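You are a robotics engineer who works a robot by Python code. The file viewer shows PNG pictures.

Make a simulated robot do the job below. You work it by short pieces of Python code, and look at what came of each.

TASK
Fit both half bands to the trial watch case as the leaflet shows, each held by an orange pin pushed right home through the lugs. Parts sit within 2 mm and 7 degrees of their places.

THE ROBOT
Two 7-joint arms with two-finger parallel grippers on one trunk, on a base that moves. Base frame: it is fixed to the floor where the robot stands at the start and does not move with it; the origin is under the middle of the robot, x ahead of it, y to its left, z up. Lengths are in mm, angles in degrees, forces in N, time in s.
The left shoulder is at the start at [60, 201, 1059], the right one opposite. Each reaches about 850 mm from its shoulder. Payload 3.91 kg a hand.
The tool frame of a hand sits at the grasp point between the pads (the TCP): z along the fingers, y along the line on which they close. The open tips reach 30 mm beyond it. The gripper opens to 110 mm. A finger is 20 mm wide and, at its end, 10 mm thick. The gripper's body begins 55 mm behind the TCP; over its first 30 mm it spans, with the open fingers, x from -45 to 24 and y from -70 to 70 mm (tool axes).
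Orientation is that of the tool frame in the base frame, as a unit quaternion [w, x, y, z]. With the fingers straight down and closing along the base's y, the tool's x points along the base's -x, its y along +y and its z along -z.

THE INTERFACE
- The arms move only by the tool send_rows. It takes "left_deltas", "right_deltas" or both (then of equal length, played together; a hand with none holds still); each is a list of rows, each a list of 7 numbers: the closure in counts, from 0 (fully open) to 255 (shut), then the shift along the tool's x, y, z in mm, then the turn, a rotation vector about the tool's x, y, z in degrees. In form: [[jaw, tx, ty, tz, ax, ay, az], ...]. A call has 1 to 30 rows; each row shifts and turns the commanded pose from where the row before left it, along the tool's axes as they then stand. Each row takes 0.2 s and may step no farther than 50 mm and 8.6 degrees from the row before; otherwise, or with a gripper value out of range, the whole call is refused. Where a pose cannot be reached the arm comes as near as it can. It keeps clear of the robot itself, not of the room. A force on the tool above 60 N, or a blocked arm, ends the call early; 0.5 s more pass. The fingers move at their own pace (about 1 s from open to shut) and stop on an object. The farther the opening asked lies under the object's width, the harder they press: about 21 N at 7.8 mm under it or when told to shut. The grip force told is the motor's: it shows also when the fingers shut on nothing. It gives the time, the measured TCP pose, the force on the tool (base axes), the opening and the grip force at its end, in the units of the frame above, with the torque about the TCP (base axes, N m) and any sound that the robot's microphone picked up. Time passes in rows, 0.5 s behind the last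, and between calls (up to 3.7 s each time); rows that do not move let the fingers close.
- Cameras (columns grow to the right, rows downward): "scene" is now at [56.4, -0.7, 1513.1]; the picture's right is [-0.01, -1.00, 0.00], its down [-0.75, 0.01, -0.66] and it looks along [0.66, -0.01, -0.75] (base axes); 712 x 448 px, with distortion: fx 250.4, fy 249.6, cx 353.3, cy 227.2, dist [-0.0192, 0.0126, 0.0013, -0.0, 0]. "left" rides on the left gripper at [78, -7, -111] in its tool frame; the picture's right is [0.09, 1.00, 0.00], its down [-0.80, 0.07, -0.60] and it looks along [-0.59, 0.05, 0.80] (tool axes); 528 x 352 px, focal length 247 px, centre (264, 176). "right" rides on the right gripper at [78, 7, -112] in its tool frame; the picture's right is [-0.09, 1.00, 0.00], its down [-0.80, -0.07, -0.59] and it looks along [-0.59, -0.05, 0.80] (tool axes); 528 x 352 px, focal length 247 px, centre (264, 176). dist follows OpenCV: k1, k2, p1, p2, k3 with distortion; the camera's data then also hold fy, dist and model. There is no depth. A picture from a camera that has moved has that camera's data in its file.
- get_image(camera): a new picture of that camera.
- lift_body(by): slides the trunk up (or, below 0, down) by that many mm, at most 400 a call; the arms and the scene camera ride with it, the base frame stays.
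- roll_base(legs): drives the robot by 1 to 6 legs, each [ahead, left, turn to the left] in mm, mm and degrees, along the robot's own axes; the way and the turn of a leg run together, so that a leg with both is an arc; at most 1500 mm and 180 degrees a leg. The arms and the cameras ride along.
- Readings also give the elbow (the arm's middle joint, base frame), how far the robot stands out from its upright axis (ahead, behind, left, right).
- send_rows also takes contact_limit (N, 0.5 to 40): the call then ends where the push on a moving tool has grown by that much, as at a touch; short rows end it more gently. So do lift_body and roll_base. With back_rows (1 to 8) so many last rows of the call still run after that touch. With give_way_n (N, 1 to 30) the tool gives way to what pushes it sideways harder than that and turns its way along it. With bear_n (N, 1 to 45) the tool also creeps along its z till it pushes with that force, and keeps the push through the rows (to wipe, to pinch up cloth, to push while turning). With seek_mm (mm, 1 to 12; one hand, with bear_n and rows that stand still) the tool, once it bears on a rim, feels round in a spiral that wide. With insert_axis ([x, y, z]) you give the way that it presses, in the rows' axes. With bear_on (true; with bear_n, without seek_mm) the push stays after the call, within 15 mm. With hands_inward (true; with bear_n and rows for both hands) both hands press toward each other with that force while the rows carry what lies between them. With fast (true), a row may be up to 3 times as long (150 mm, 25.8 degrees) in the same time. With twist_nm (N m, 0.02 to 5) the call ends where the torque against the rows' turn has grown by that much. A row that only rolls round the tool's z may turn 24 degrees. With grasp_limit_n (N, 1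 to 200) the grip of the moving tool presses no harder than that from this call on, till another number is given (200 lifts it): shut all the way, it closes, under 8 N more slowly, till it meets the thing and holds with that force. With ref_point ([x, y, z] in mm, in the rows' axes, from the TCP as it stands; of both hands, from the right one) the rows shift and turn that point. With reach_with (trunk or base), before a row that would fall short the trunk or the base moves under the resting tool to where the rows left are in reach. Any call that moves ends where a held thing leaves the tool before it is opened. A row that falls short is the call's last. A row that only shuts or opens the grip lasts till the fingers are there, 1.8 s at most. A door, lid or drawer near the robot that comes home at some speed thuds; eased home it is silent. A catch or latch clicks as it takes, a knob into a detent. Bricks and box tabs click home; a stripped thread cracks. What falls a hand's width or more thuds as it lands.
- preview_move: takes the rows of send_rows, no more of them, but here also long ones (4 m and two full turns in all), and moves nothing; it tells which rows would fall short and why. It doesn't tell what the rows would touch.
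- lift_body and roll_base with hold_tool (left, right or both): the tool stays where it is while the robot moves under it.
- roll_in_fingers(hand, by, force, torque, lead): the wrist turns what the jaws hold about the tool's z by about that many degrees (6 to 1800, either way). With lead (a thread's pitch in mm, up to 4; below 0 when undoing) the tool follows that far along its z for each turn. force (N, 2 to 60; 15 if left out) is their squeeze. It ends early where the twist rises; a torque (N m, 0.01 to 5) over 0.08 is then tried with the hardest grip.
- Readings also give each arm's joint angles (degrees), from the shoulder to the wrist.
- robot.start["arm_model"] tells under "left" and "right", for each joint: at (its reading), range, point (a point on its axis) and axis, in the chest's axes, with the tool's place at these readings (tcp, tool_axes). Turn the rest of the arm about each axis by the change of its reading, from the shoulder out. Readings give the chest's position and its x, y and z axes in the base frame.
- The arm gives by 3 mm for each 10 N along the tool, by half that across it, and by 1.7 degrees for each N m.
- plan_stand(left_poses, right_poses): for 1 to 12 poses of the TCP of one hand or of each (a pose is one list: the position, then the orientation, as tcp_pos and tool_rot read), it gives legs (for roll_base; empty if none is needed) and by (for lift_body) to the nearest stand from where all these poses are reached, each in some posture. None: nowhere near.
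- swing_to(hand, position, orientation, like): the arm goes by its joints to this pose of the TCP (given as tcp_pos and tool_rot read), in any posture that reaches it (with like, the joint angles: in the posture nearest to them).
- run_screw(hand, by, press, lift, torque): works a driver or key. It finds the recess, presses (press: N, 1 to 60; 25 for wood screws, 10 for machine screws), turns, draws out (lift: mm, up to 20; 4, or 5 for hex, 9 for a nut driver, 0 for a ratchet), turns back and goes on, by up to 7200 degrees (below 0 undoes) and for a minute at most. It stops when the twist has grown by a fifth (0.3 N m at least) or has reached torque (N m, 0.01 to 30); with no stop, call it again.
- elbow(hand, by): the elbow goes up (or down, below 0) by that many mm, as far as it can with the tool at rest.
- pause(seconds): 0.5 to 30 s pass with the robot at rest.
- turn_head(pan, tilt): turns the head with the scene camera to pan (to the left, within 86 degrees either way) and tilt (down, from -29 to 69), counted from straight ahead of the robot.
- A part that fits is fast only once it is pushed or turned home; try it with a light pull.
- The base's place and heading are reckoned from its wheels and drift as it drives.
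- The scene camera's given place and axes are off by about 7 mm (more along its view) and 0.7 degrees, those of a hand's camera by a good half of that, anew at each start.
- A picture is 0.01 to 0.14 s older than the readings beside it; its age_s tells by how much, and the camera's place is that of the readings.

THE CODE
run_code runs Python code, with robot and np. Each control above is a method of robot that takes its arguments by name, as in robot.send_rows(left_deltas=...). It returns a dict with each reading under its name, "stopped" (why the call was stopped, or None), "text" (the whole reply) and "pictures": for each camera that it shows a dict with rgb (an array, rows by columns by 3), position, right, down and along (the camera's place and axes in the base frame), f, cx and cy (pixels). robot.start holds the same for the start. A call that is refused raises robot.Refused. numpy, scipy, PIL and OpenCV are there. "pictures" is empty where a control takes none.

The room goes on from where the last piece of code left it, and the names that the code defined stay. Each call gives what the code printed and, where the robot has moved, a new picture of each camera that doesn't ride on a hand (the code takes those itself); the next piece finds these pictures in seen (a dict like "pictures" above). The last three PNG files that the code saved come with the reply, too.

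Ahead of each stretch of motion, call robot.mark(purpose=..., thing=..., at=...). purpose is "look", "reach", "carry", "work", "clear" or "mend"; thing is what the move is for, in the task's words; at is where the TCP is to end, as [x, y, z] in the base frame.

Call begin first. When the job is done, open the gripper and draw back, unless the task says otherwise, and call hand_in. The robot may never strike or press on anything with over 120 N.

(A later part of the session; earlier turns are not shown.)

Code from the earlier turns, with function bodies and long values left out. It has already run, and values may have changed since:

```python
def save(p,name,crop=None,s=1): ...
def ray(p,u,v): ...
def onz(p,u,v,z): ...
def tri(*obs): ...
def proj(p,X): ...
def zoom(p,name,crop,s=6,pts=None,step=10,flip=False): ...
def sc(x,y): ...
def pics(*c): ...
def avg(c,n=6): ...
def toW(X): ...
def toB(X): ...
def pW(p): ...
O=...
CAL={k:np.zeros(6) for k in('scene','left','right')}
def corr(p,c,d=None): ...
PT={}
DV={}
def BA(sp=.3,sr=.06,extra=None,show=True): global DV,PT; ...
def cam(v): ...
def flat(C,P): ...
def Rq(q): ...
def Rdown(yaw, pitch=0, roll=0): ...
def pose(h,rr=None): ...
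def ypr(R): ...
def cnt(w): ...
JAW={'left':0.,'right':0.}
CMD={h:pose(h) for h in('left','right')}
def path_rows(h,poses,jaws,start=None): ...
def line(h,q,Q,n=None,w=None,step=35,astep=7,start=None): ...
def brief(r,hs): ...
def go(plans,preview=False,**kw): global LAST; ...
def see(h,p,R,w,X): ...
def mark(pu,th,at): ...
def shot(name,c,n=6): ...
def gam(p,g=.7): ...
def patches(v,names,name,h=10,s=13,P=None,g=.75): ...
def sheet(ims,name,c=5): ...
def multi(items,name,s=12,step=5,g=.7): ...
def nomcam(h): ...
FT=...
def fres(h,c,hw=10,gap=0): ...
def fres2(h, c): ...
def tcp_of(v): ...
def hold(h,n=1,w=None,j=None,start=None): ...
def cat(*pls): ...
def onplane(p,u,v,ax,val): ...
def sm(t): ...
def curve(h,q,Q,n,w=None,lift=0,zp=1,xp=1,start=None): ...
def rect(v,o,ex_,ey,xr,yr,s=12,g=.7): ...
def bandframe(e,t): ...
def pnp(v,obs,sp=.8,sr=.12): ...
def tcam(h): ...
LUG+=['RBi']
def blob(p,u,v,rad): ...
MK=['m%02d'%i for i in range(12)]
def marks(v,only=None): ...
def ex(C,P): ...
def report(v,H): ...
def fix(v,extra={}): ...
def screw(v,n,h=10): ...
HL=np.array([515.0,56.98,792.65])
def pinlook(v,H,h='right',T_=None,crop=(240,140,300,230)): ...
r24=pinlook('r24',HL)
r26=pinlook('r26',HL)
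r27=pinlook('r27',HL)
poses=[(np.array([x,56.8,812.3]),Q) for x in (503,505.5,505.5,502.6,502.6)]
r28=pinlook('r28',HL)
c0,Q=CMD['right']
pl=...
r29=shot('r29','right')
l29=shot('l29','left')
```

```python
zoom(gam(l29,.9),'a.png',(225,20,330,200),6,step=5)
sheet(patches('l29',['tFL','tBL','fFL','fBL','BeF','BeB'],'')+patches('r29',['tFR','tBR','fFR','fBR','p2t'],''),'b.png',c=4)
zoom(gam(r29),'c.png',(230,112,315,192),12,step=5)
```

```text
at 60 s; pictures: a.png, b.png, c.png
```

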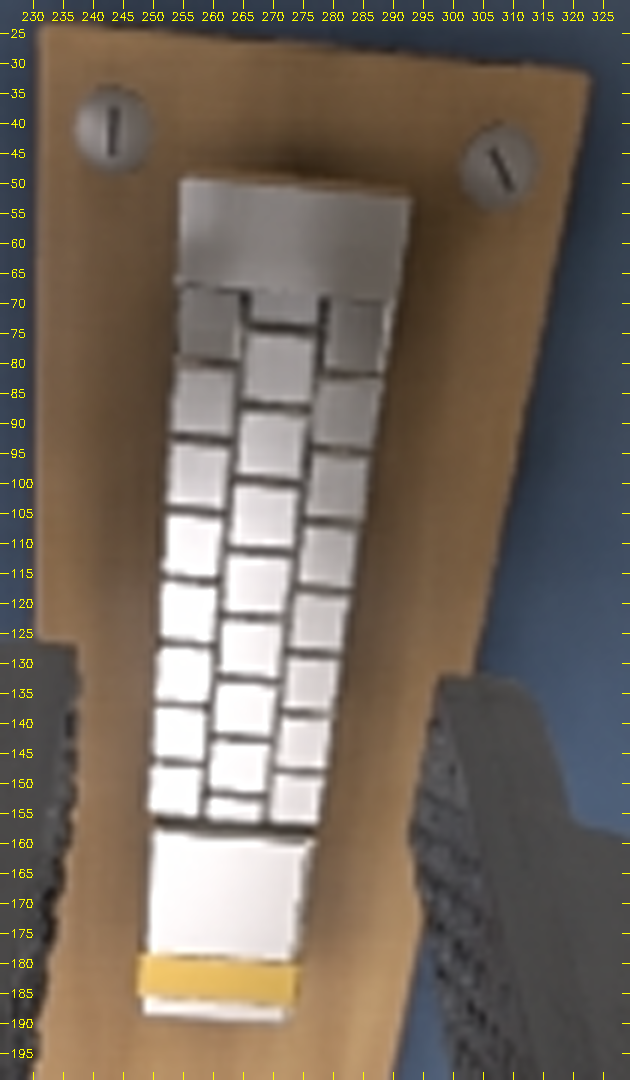

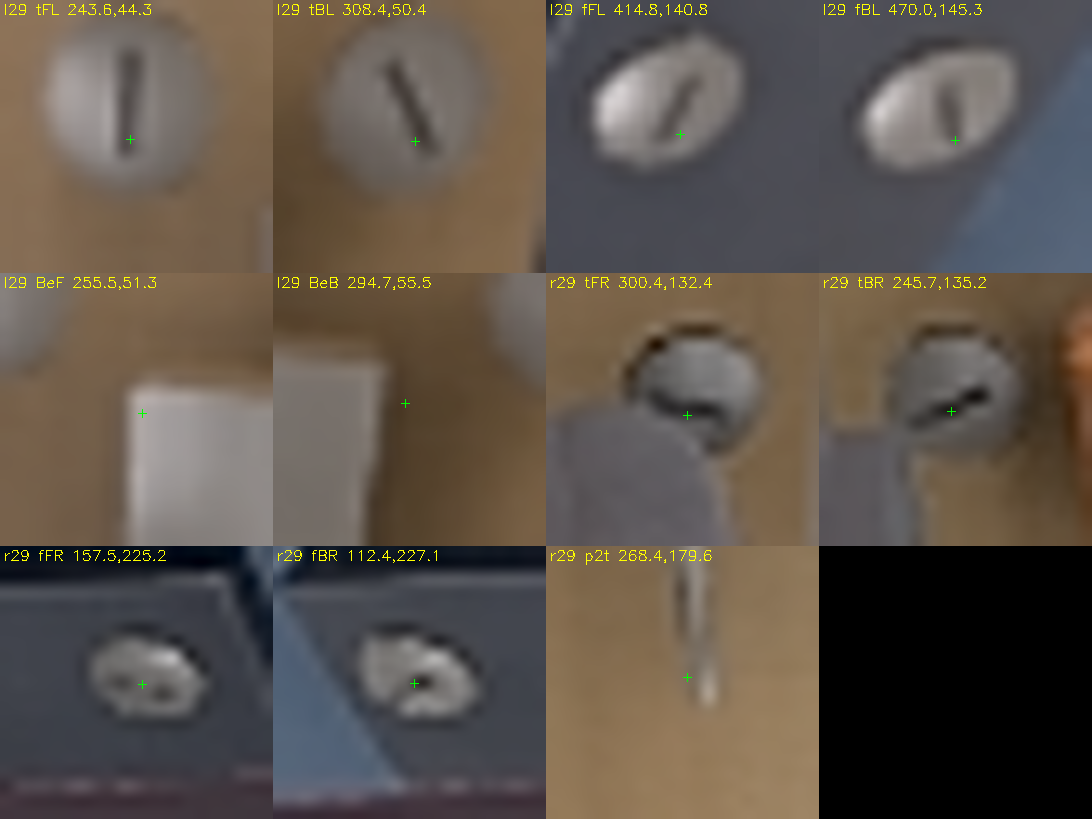

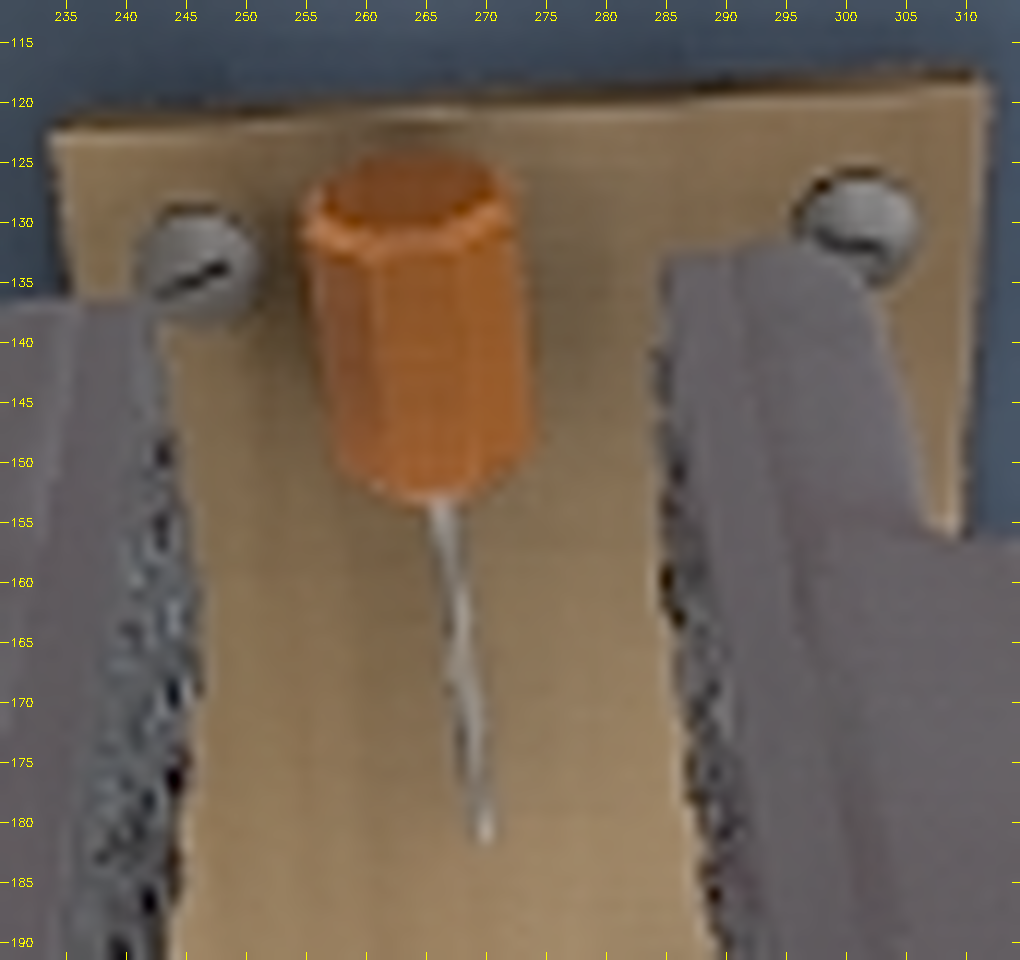

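```python
O['l29']=dict(tFL=(243.4,41.3),tBL=(307.6,47.4),fFL=(413.9,138.4),fBL=(468.8,142.9),BeF=(254.5,49.2),BeB=(293.3,52.5))
O['r29']=dict(tFR=(300.9,130.5),tBR=(246,133.7),fFR=(157.9,224.6),fBR=(112.7,226.5))
P2OLD={v:O[v].pop('p2t') for v in O if 'p2t' in O[v]}
FT['left'].append((35.0,[(237.8,126.9),(237.0,154),(297.3,131.8),(292.4,159)]))
BA(sp=.8,sr=.12,extra=ex,show=False); print(CAL,DV['l29'],DV['r29']); print({k:PT[k] for k in('BeF','BeB','p2j','tBR','tFR','hRF','hRB','hLF','RF1','RF2','RB2','RB1','RFi','p1t')})
for v in('r29','l29'): p,R=tcp_of(v); print(v,p,ypr(R))
c=cam('l29'); print('links end',onz(c,249,155.5,775.4),onz(c,278,156.8,775.4),'clasp',onz(c,248.3,189,777.8),onz(c,272.6,189.9,777.8))
c=cam('r29'); print('pin2 tip',onz(c,270.1,182.2,769.8),'shaft',onz(c,266.5,154,769.8),'top',onz(c,264.3,132.3,775.8),onz(c,265.6,153,775.8))
print({v:onz(cam(v),*uv,769.8) for v,uv in P2OLD.items()},onz(cam('r19'),220,181.2,769.8))
```

```text
{'scene': array([-2.17,  3.08, 16.78, -0.05, -0.11,  0.49]), 'left': array([-1.17, -0.91,  4.  , -0.15, -0.06, -0.19]), 'right': array([-1.1 , -2.93,  6.62,  0.34,  0.3 ,  0.03])} [ 0.44 -0.76  1.06 -0.08 -0.04 -0.01] [ 0.39  0.51  0.    0.02  0.   -0.06]
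{'BeF': array([382.19, 199.56, 776.97]), 'BeB': array([404.83, 199.7 , 777.38]), 'p2j': array([ 400.71, -189.88,  769.28]), 'tBR': array([ 414.75, -200.16,  763.83]), 'tFR': array([ 374.8 , -200.23,  763.77]), 'hRF': array([515.15,   4.02, 792.  ]), 'hRB': array([541.21,   3.86, 791.37]), 'hLF': array([515.01,  57.05, 792.22]), 'RF1': array([514.97,  -0.49, 796.33]), 'RF2': array([518.71,  -0.63, 796.34]), 'RB2': array([540.97,  -0.52, 796.33]), 'RB1': array([544.53,  -0.65, 796.31]), 'RFi': array([519.08,   9.13, 795.88]), 'p1t': array([ 423.14, -134.02,  777.01])}
r29 [ 401.22 -204.53  823.3 ] [91.75  0.36 -0.02]
l29 [393.64 150.25 827.64] [-90.15   0.37  -0.25]
links end [382.56 125.79 775.4 ] [404.68 126.65 775.4 ] clasp [383.68  94.52 777.8 ] [403.86  95.42 777.8 ]
pin2 tip [ 398.92 -158.89  769.8 ] shaft [ 400.55 -185.63  769.8 ] top [ 401.11 -206.45  775.8 ] [ 401.05 -190.16  775.8 ]
{'l1': array([ 399.83, -158.59,  769.8 ]), 'r1': array([ 399.2 , -160.72,  769.8 ]), 's1': array([ 399.11, -159.56,  769.8 ]), 'r2': array([ 399.07, -159.13,  769.8 ])} [ 399.27 -166.07  769.8 ]
at 60 s; pictures: none, as the robot has not moved
```

```python
mark('reach','half band with the clasp',(393.6,154.6,797.5))
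go({'left':line('left',(393.6,156.2,795.3),Rdown(-89.8,-0.3,0.25),n=3,w=32)})
l30=shot('l30','left'); p,R=tcp_of('l30'); print(p,ypr(R))
zoom(gam(l30,.9),'a.png',(215,30,330,220),6,step=5)
sheet(patches('l30',['tFL','tBL','fFL','fBL','BeF','BeB'],''),'b.png',c=3)
```

```text
t 61.1 stopped: None
left pos [393.25 154.62 796.9 ] ypr [-90.16  -0.16  -0.02] | cmd [393.6 156.2 795.3] [-89.8   -0.3    0.25] | F [-0.29  0.64  0.1 ] T [ 0.02 -0.   -0.01] open 32.2 grip 0.2
  > left joints allow a turn about the tool's z of: [150.0, -310.0]
chest [265.7, 131.4, 1057.1] [259.1, 132.9, -16.1]
[393.1  155.27 796.18] [-90.19  -0.09   0.02]
at 61 s; pictures: scene, a.png, b.png
```

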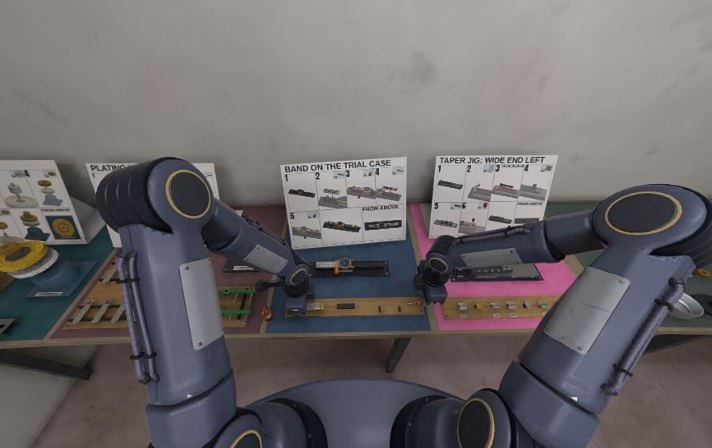

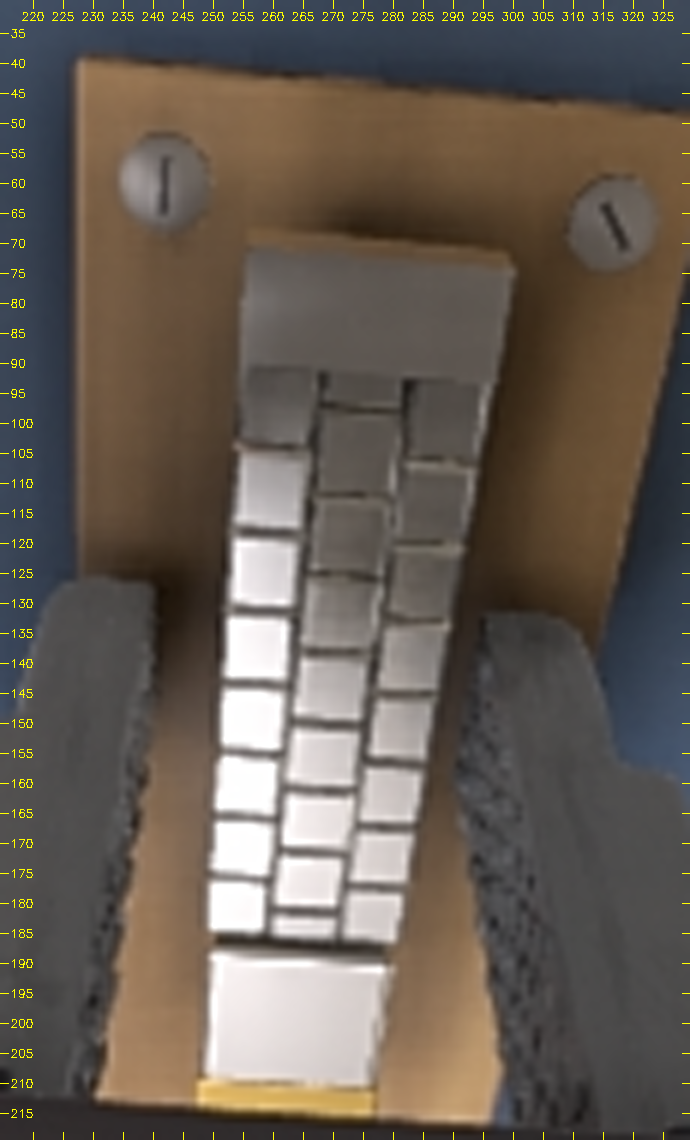

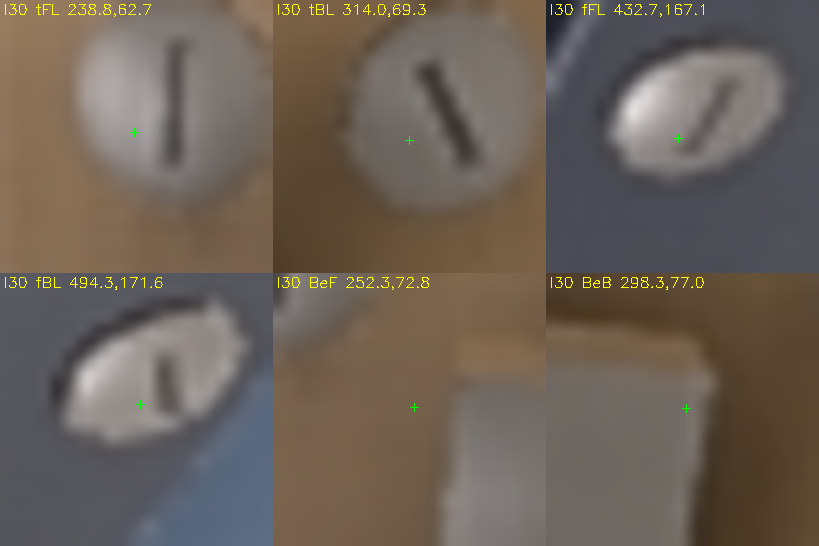

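```python
O['l30']=dict(tFL=(241.8,60),tBL=(316.4,66.7),fFL=(434.2,165),fBL=(495.4,169.2),BeF=(255.4,70.5),BeB=(300.6,74.2))
pnp('l30',O['l30'])
a=line('left',CMD['left'][0]+[1.4,0,0],CMD['left'][1],n=1)
go({'left':cat(a,hold('left',1,j=255,start=a[0][-1]))},grasp_limit_n=7.5)
l31=shot('l31','left'); p,R=tcp_of('l31'); print(p,ypr(R))
zoom(gam(l31,.9),'a.png',(215,30,330,220),6,step=5)
sheet(patches('l31',['tFL','tBL','fFL','fBL','BeF','BeB'],''),'b.png',c=3)
```

```text
l30 dv [-1.24 -0.81  1.38 -0.09  0.03 -0.  ] rms 0.18 tcp [391.81 154.3  797.68] [-90.2    0.    -0.01]
t 63.0 stopped: None
left pos [393.49 156.66 797.2 ] ypr [-90.16   0.11   0.34] | cmd [395.  156.2 795.3] [-89.8   -0.3    0.25] | F [ 0.25 -0.14  1.  ] T [0.03 0.01 0.  ] open 21.7 grip 5.9
  > left joints allow a turn about the tool's z of: [150.0, -310.0]
chest [265.7, 131.5, 1057.1] [259.1, 132.9, -16.1]
[394.48 155.61 796.28] [-90.06   0.18   0.22]
at 63 s; pictures: scene, a.png, b.png
```

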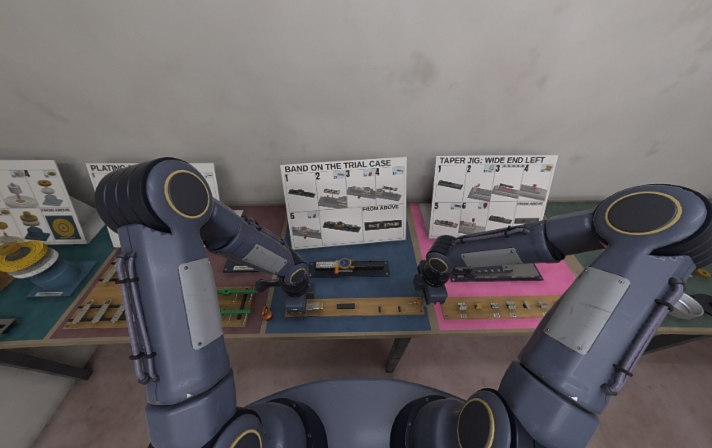

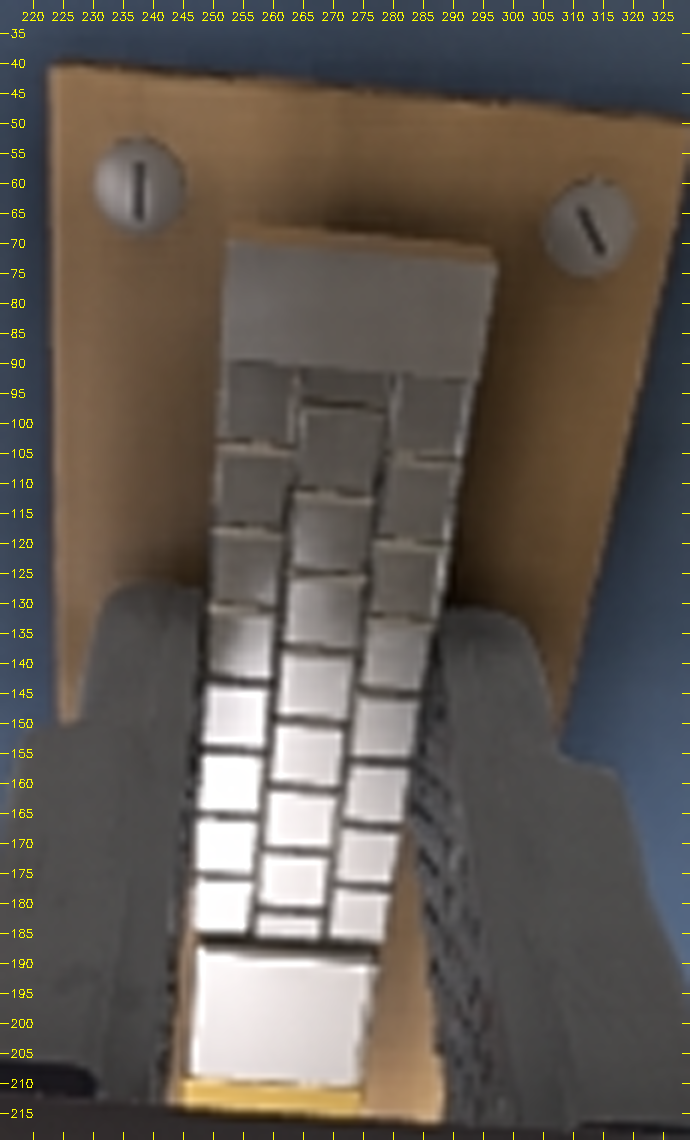

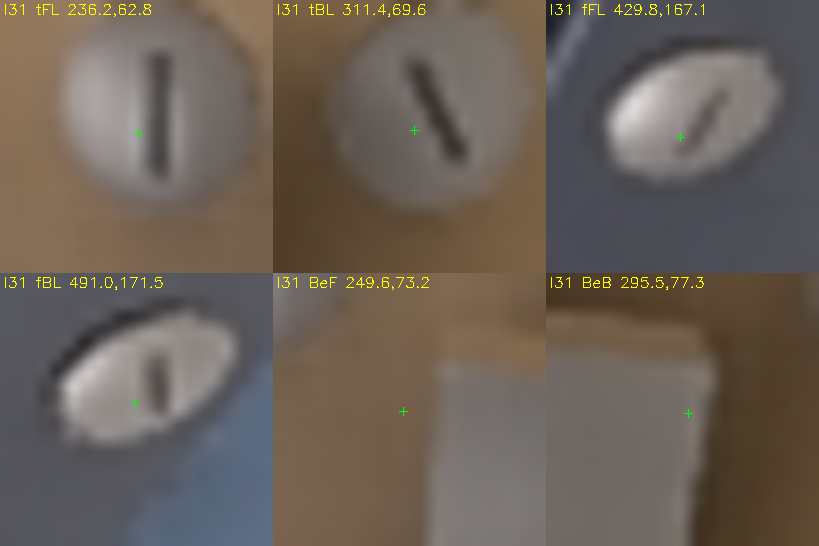

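```python
O['l31']=dict(tFL=(237.7,60.9),tBL=(312.8,67.6),fFL=(430.8,165.3),fBL=(492,169.4))
BA(sp=.8,sr=.12,extra=ex,show=False); print(CAL['left'],DV['l31'],{k:PT[k] for k in('BeF','BeB','RF1','m09')})
p,R=tcp_of('l31'); print(p,ypr(R)); tl=tcam('left'); ze=(R.T@((PT['BeF']+PT['BeB'])/2-p))[2]
HB=dict(eF=onz(tl,252.2,69.3,ze),eB=onz(tl,297.7,73.2,ze),tF=onz(tl,246.7,184.7,ze+2.6),tB=onz(tl,278.3,186.3,ze+2.6)); print(HB)
dy=np.degrees(np.arctan2(*((HB['eB']+HB['eF']-HB['tB']-HB['tF'])[[1,0]]))); print('band yaw in tool',dy)
p0,Q0=CMD['left']; p1=np.array([529.8,-39.0,827.5]); Q=Rdown(-89.8+dy,-0.15,0.1)
n=15; poses=[]
for t in np.arange(1,n+1)/n:
    q=p0+(p1-p0)*sm((t-.08)/.84); q[2]=p0[2]+(846-p0[2])*sm(t*2.6)+(p1[2]-846)*sm((t-.72)/.28); poses.append((q,Q))
mark('carry','half band with the clasp',(529.8,-37,816.5))
pl={'left':(poses,[255]*n)}; go(pl,preview=True); go(pl)
l32=shot('l32','left'); p,R=tcp_of('l32'); print(p,ypr(R))
zoom(gam(l32,.8),'a.png',(160,0,350,225),5,pts=proj(cam('l32'),np.array([PT[k] for k in LUG+MK+['fFR','fBR']]+[p+R@x for x in HB.values()])))
zoom(gam(l32,.8),'b.png',(225,0,325,110),10,step=5)
```

```text
[-1.32 -0.78  3.9  -0.11 -0.02 -0.16] [-0.46 -0.47  0.33 -0.04 -0.   -0.07] {'BeF': array([382.41, 199.78, 776.67]), 'BeB': array([404.96, 199.97, 776.96]), 'RF1': array([515.17,  -0.42, 796.04]), 'm09': array([529.99,  16.71, 800.14])}
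[393.94 155.06 796.67] [-90.13   0.22   0.23]
{'eF': array([ 45.76, -11.28,  19.68]), 'eB': array([45.96, 11.1 , 19.68]), 'tF': array([-28.47, -10.58,  22.28]), 'tB': array([-27.91,  10.81,  22.28])}
band yaw in tool -0.15892671351566248
every row is in reach
t 66.9 stopped: None
left pos [526.87 -41.83 828.9 ] ypr [-90.16  -0.     0.  ] | cmd [529.8 -39.  827.5] [-89.96  -0.15   0.1 ] | F [ 1.35 -0.34 -0.7 ] T [-0.01  0.01 -0.04] open 21.7 grip 6.4
  > left joints allow a turn about the tool's z of: [140.0, -260.0]
chest [264.7, 131.3, 1057.2] [259.1, 132.9, -16.1]
[527.13 -41.93 828.95] [-90.07   0.04  -0.04]
at 67 s; pictures: scene, a.png, b.png
```

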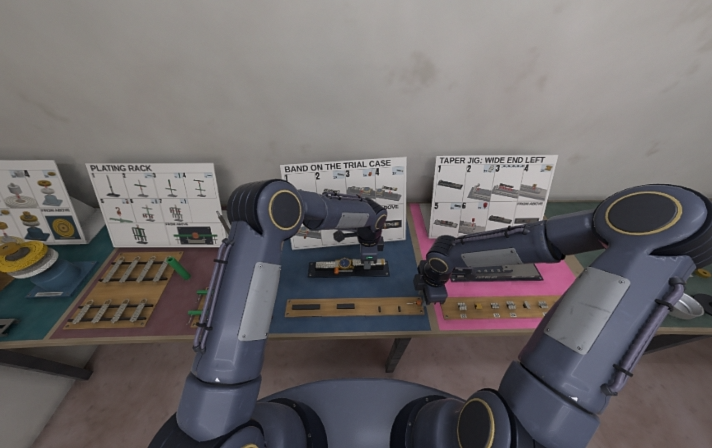

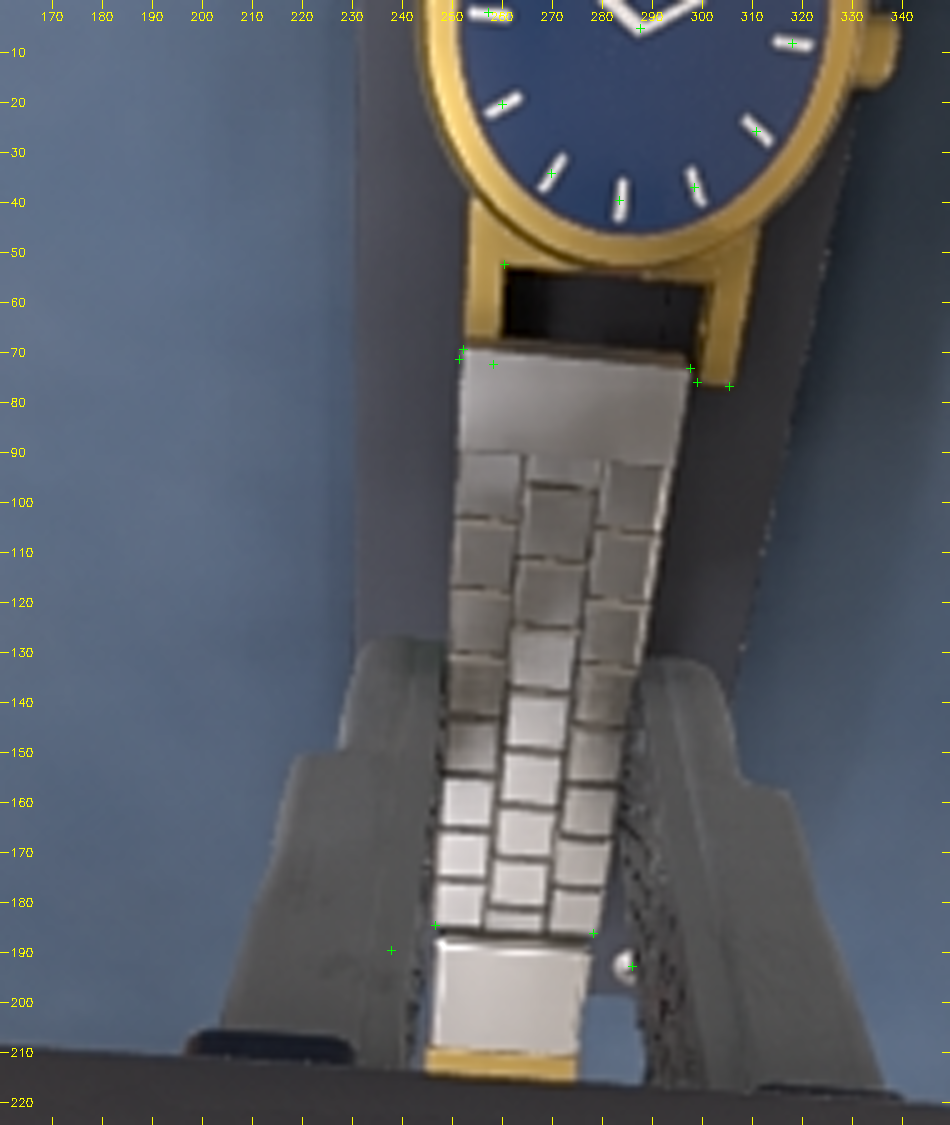

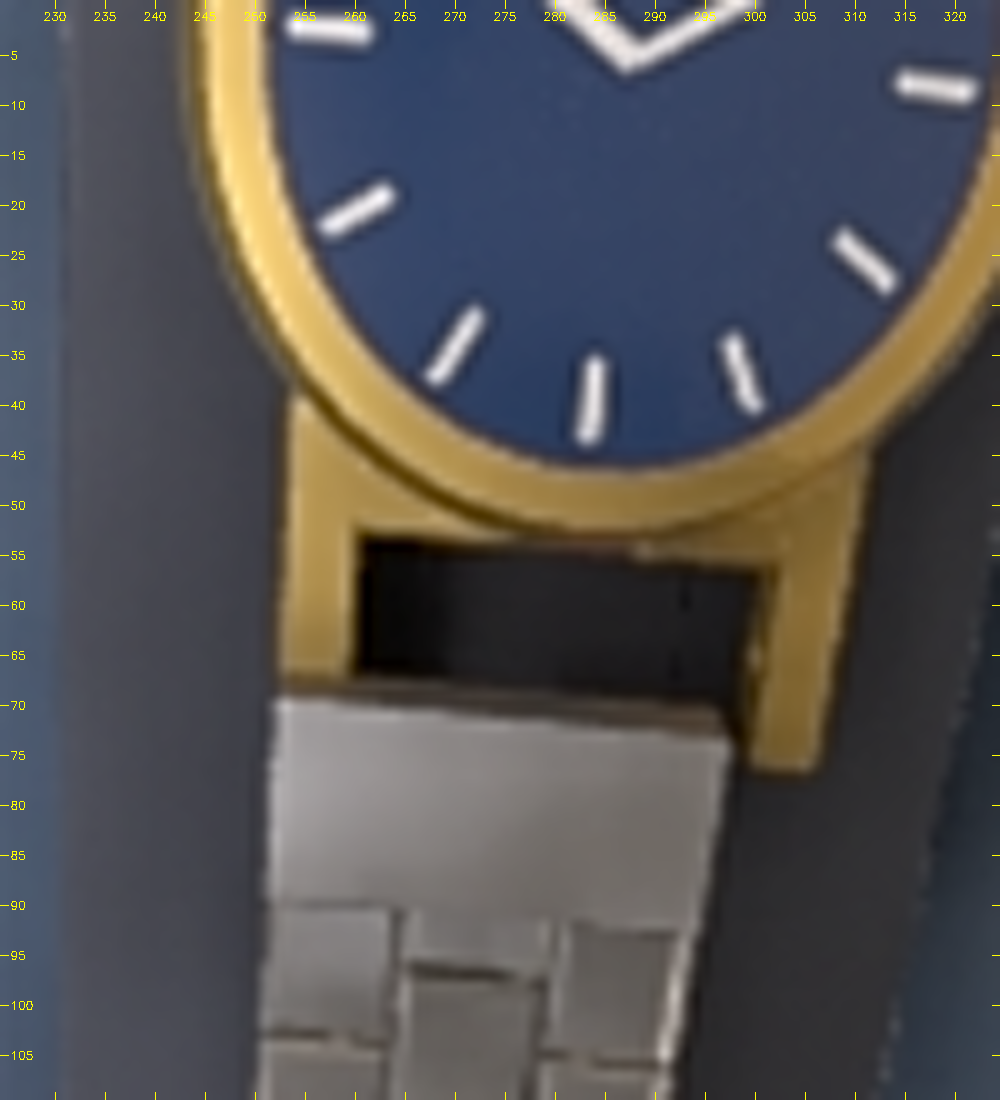

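```python
fix('l32',dict(RFi=(260.3,52.6),RB2=(299.5,76.5),RB1=(306.2,77))); report('l32',HB)
G=(PT['RF1']+PT['RF2']+PT['RB1']+PT['RB2'])/4; print('gap',G,PT['RFi'],onz(cam('l32'),302.2,56.3,G[2]),onz(cam('l32'),260.3,52.6,G[2]))
go({'left':line('left',CMD['left'][0]+[2.6,4.0,-5.0],CMD['left'][1],n=3)})
l33=shot('l33','left'); fix('l33'); report('l33',HB)
zoom(gam(l33,.8),'b.png',(225,0,325,110),10,step=5)
```

```text
l32 dv [-0.06 -0.08 -0.55  0.02  0.01 -0.06] rms 0.18 tcp [526.97 -41.97 828.36] [-90.13   0.01  -0.06]
6 marks
l32 dv [-0.06 -0.08 -0.55  0.02  0.01 -0.06] rms 0.18 tcp [526.97 -41.97 828.36] [-90.13   0.01  -0.06]
tcp [526.97 -41.97 828.36] [-90.13   0.01  -0.06] end [526.97   3.89 808.68] tail [527.   -70.16 806.1 ]
gap [530.01  -0.51 796.04] [519.29   9.2  795.6 ] [540.95   9.44 796.04] [519.12   9.27 796.04]
t 67.8 stopped: None
left pos [529.64 -36.66 824.8 ] ypr [-90.16  -0.     0.  ] | cmd [532.4 -35.  822.5] [-89.96  -0.15   0.1 ] | F [-0.78 -0.54 -1.2 ] T [ 0.   -0.01 -0.01] open 21.7 grip 6.0
  > left joints allow a turn about the tool's z of: [140.0, -260.0]
chest [264.8, 131.3, 1057.2] [259.1, 132.9, -16.1]
l33 dv [-0.42 -0.75  0.1  -0.04  0.02 -0.05] rms 0.08 tcp [529.48 -36.25 824.67] [-90.23   0.06  -0.06]
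7 marks
l33 dv [-0.42 -0.75  0.1  -0.04  0.02 -0.05] rms 0.08 tcp [529.48 -36.25 824.67] [-90.23   0.06  -0.06]
tcp [529.48 -36.25 824.67] [-90.23   0.06  -0.06] end [529.55   9.59 804.95] tail [529.46 -64.47 802.43]
at 68 s; pictures: scene, b.png
```

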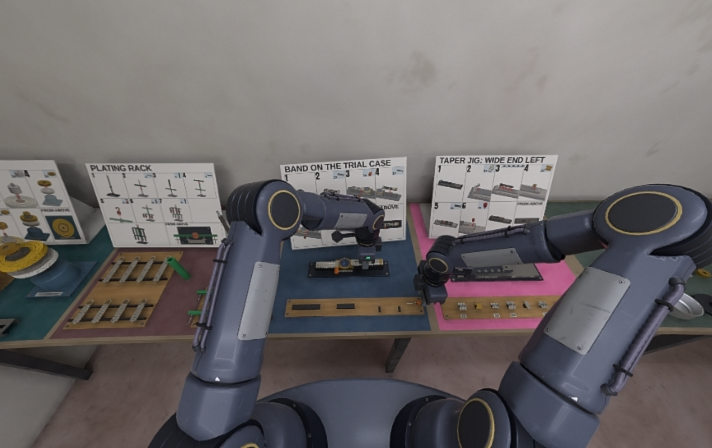

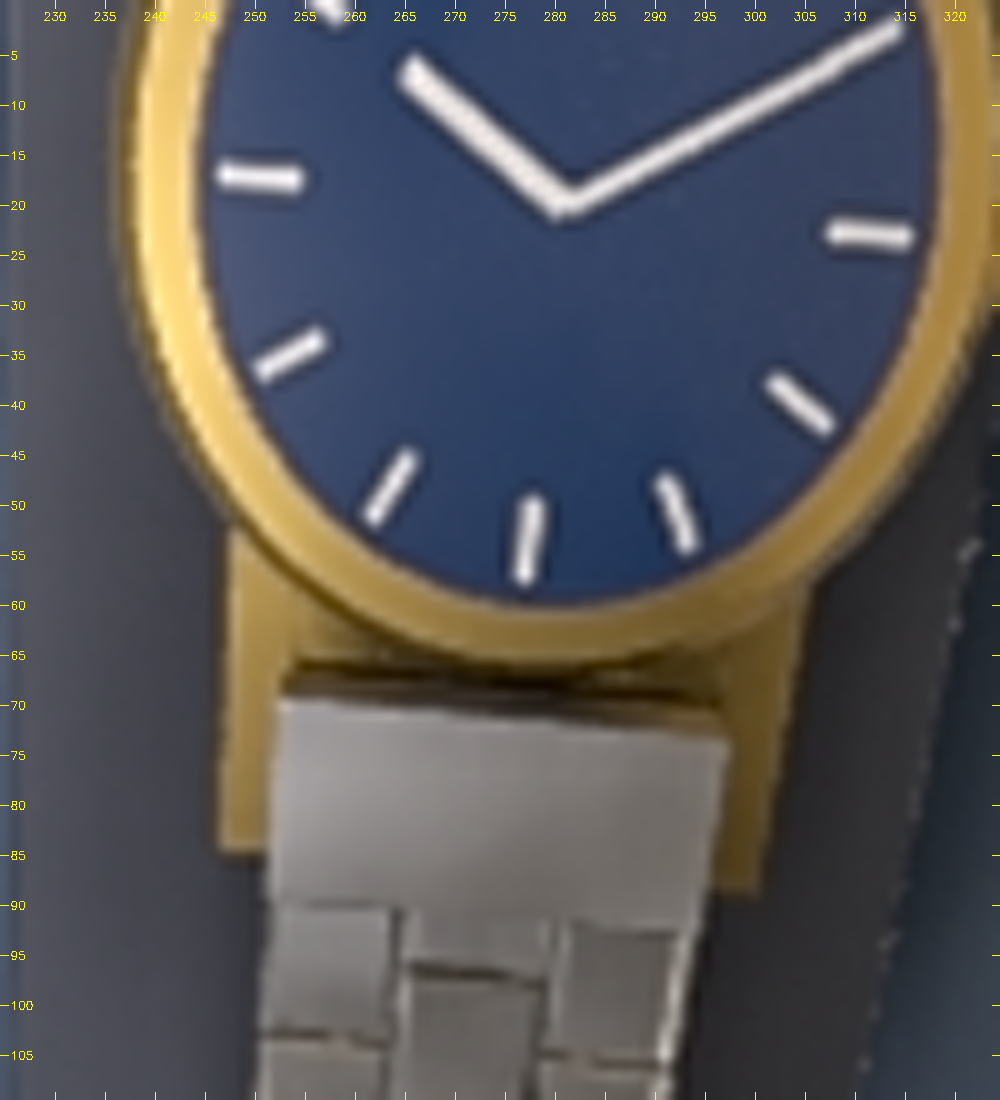

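```python
go({'left':line('left',CMD['left'][0]+[0.45,-1.4,-1.9],CMD['left'][1],n=2)})
l34=shot('l34','left'); fix('l34'); report('l34',HB)
multi([(l33,(235,45,310,195)),(l34,(235,45,310,195))],'a.png',s=8,g=.8)
```

```text
t 68.5 stopped: None
left pos [530.73 -37.91 823.6 ] ypr [-90.16  -0.     0.  ] | cmd [532.85 -36.4  820.6 ] [-89.96  -0.15   0.1 ] | F [ 0.22  1.42 -0.4 ] T [-0.01  0.02  0.03] open 21.7 grip 6.1
  > left joints allow a turn about the tool's z of: [140.0, -260.0]
chest [264.7, 131.2, 1057.2] [259.1, 132.9, -16.1]
l34 dv [ 0.17 -1.16  0.82 -0.06 -0.02 -0.06] rms 0.15 tcp [530.49 -37.7  822.54] [-90.13   0.08   0.04]
7 marks
l34 dv [ 0.17 -1.16  0.82 -0.06 -0.02 -0.06] rms 0.15 tcp [530.49 -37.7  822.54] [-90.13   0.08   0.04]
tcp [530.49 -37.7  822.54] [-90.13   0.08   0.04] end [530.53   8.13 802.79] tail [530.56 -65.93 800.3 ]
at 69 s; pictures: scene, a.png
```

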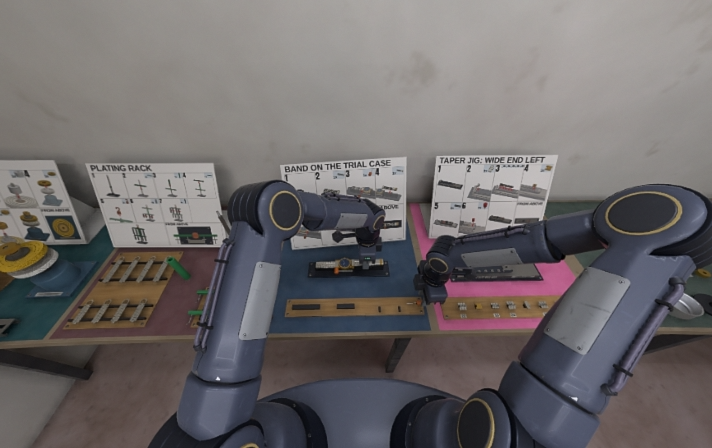

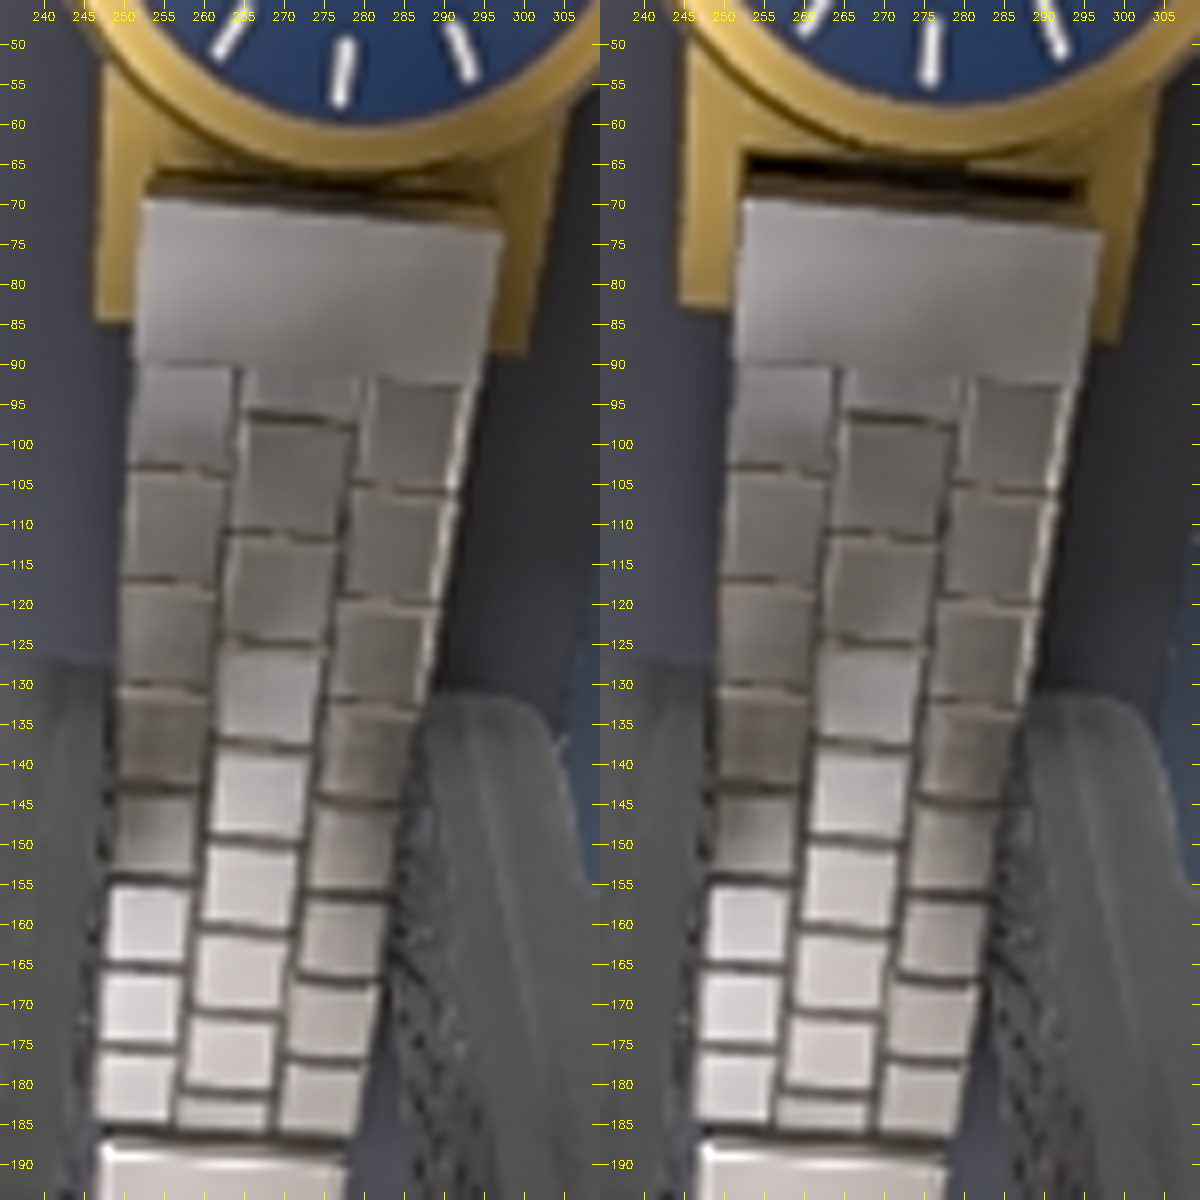

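```python
c0,Q=CMD['left']
go({'left':([(c0+[-.55,0,-.2],Q),(c0+[-.55,0,-1.0],Q)],[255]*2)})
l35=shot('l35','left'); fix('l35'); report('l35',HB)
multi([(l34,(235,45,310,195)),(l35,(235,45,310,195))],'a.png',s=8,g=.8)
```

```text
t 69.2 stopped: None
left pos [530.12 -37.25 822.1 ] ypr [-90.16   0.07   0.09] | cmd [532.3 -36.4 819.6] [-89.96  -0.15   0.1 ] | F [-0.33 -1.03 -0.3 ] T [-0.01  0.02  0.04] open 21.7 grip 6.4
  > left joints allow a turn about the tool's z of: [140.0, -260.0]
chest [264.7, 131.2, 1057.2] [259.1, 132.9, -16.1]
l35 dv [-0.5   0.15  0.21  0.    0.02 -0.05] rms 0.11 tcp [530.27 -37.5  821.56] [-90.22  -0.1   -0.05]
7 marks
l35 dv [-0.5   0.15  0.21  0.    0.02 -0.05] rms 0.11 tcp [530.27 -37.5  821.57] [-90.22  -0.1   -0.05]
tcp [530.27 -37.5  821.57] [-90.22  -0.1   -0.05] end [530.33   8.39 801.97] tail [530.26 -65.65 799.24]
at 69 s; pictures: scene, a.png
```

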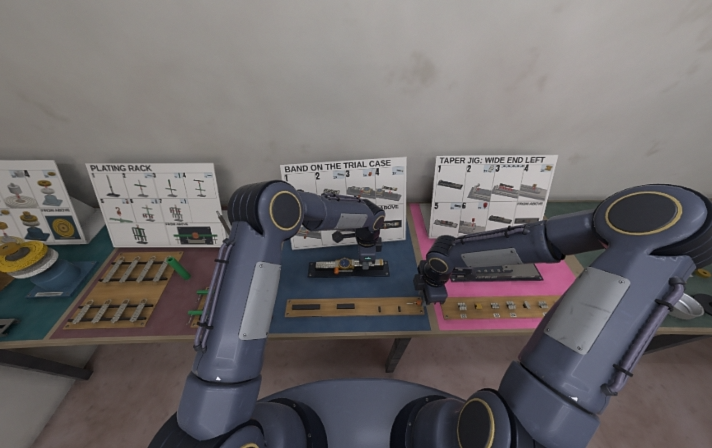

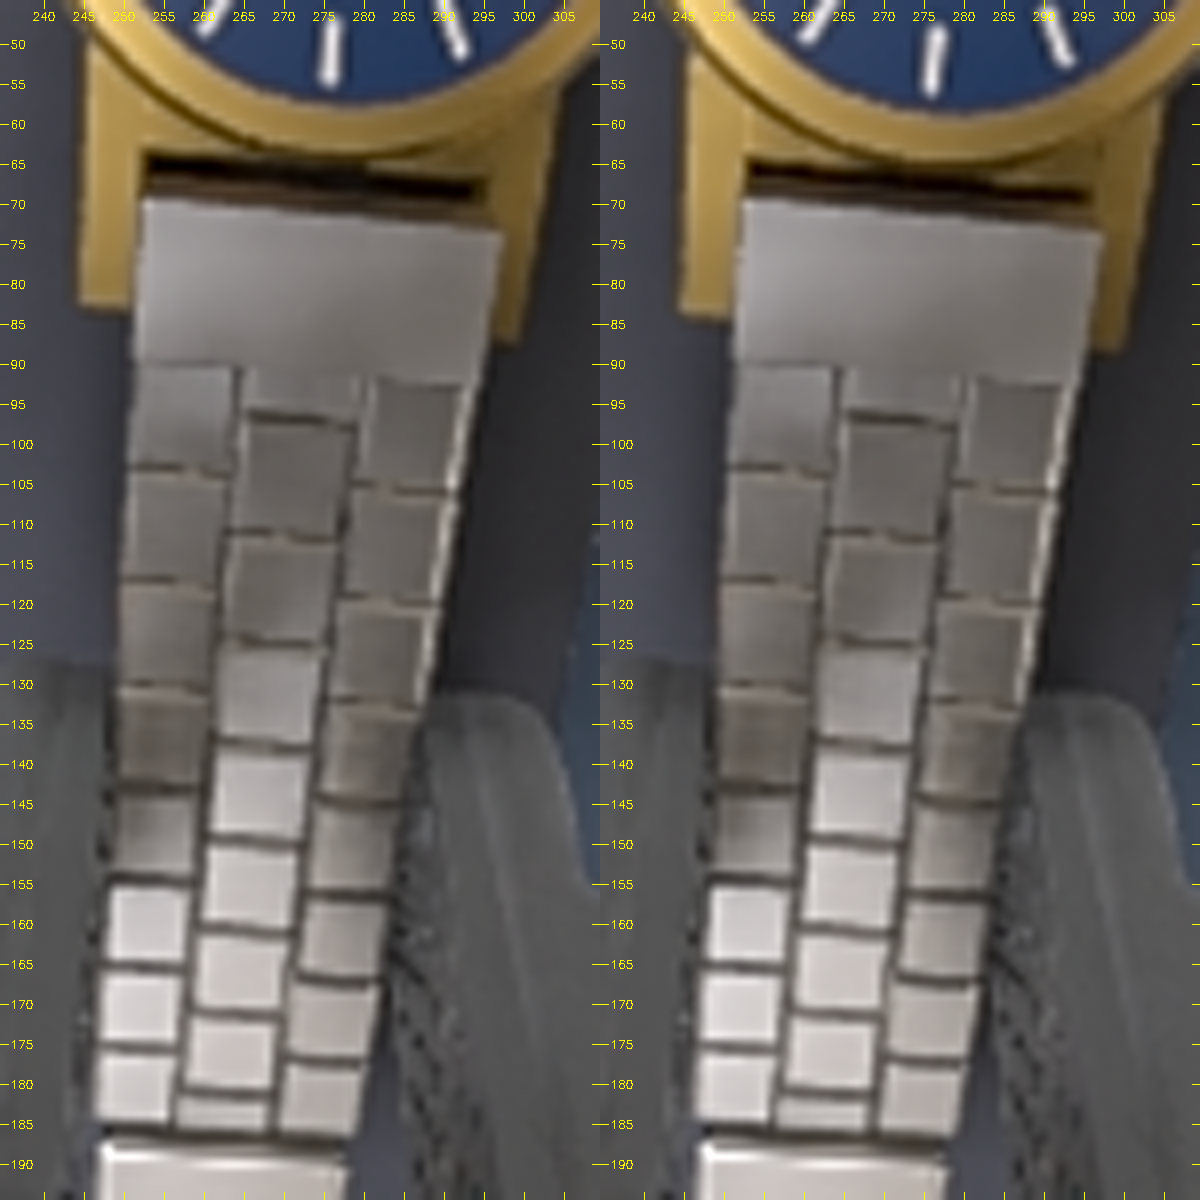

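```python
c0,Q=CMD['left']
go({'left':([(c0+[-.15,0.1,-z],Q) for z in (1,2.3,3.6,4.7,5.6,6.4,7.1,7.8,8.5,9.2)],[255]*10)},contact_limit=3)
l36=shot('l36','left'); fix('l36'); report('l36',HB)
multi([(l35,(235,45,310,195)),(l36,(235,45,310,195))],'a.png',s=8,g=.8)
```

```text
t 71.3 stopped: stopped in row 8 (left hand): the force on the tool changed by as much as was asked; the commanded pose now lies on the row's line, as far along as the tool got
left pos [529.19 -37.62 815.6 ] ypr [-90.     0.14   0.18] | cmd [529.19 -37.62 815.6 ] [-90.     0.14   0.18] | F [-0.03 -0.63 -1.4 ] T [-0.01 -0.03  0.02] open 21.7 grip 6.5
  > left joints allow a turn about the tool's z of: [140.0, -260.0]
  > stopped in row 8 (left hand): the force on the tool changed by as much as was asked; the commanded pose now lies on the row's line, as far along as the tool got
chest [264.8, 131.2, 1057.2] [259.1, 132.9, -16.1]
l36 dv [ 1.47 -0.45  0.33 -0.02 -0.08 -0.06] rms 0.11 tcp [529.85 -37.44 815.2 ] [-90.16   0.11   0.13]
7 marks
l36 dv [ 1.47 -0.45  0.33 -0.02 -0.08 -0.06] rms 0.11 tcp [529.85 -37.44 815.2 ] [-90.16   0.11   0.13]
tcp [529.85 -37.44 815.2 ] [-90.16   0.11   0.13] end [529.93   8.38 795.44] tail [529.94 -65.68 792.97]
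at 71 s; pictures: scene, a.png
```

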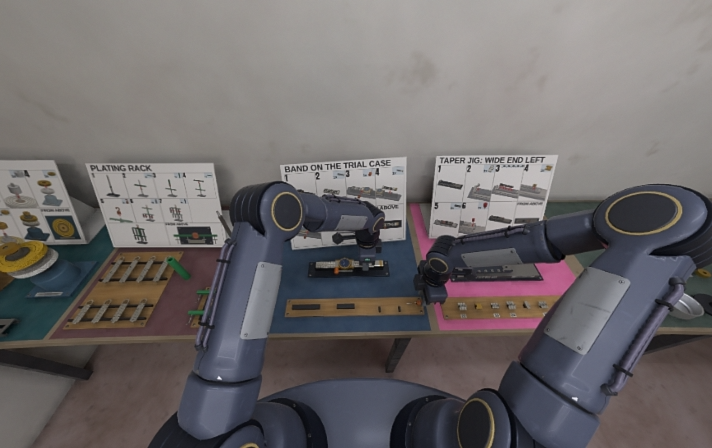

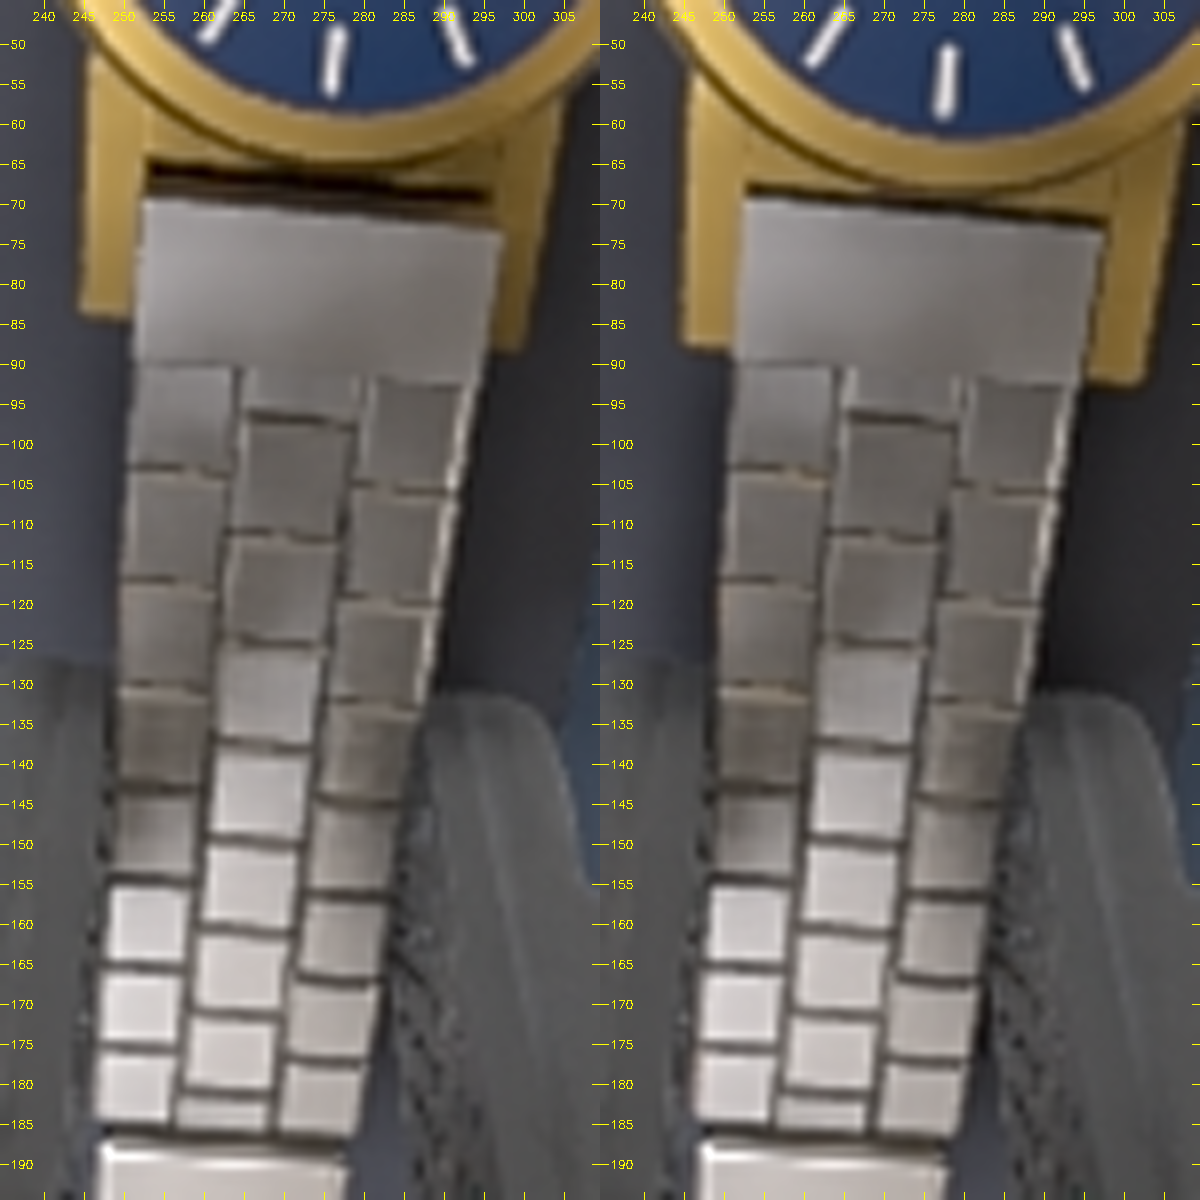

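```python
c0,Q=CMD['left']
go({'left':([(c0+[0,0.8,-.2],Q)],[255])})
l37=shot('l37','left'); fix('l37'); report('l37',HB)
multi([(l36,(235,45,310,125)),(l37,(235,45,310,125))],'a.png',s=9,g=.8)
```

```text
t 71.6 stopped: None
left pos [529.28 -37.6  815.7 ] ypr [-90.     0.14   0.18] | cmd [529.19 -36.82 815.4 ] [-90.     0.14   0.18] | F [ 0.62 -0.34 -0.2 ] T [-0.   -0.02  0.04] open 21.7 grip 6.2
  > left joints allow a turn about the tool's z of: [140.0, -260.0]
chest [264.8, 131.2, 1057.2] [259.1, 132.9, -16.1]
l37 dv [ 1.48 -0.46  0.35 -0.02 -0.08 -0.06] rms 0.12 tcp [529.85 -37.43 815.2 ] [-90.16   0.1    0.13]
7 marks
l37 dv [ 1.48 -0.46  0.35 -0.02 -0.08 -0.06] rms 0.12 tcp [529.85 -37.43 815.2 ] [-90.16   0.1    0.13]
tcp [529.85 -37.43 815.2 ] [-90.16   0.1    0.13] end [529.93   8.4  795.44] tail [529.94 -65.66 792.97]
at 72 s; pictures: scene, a.png
```

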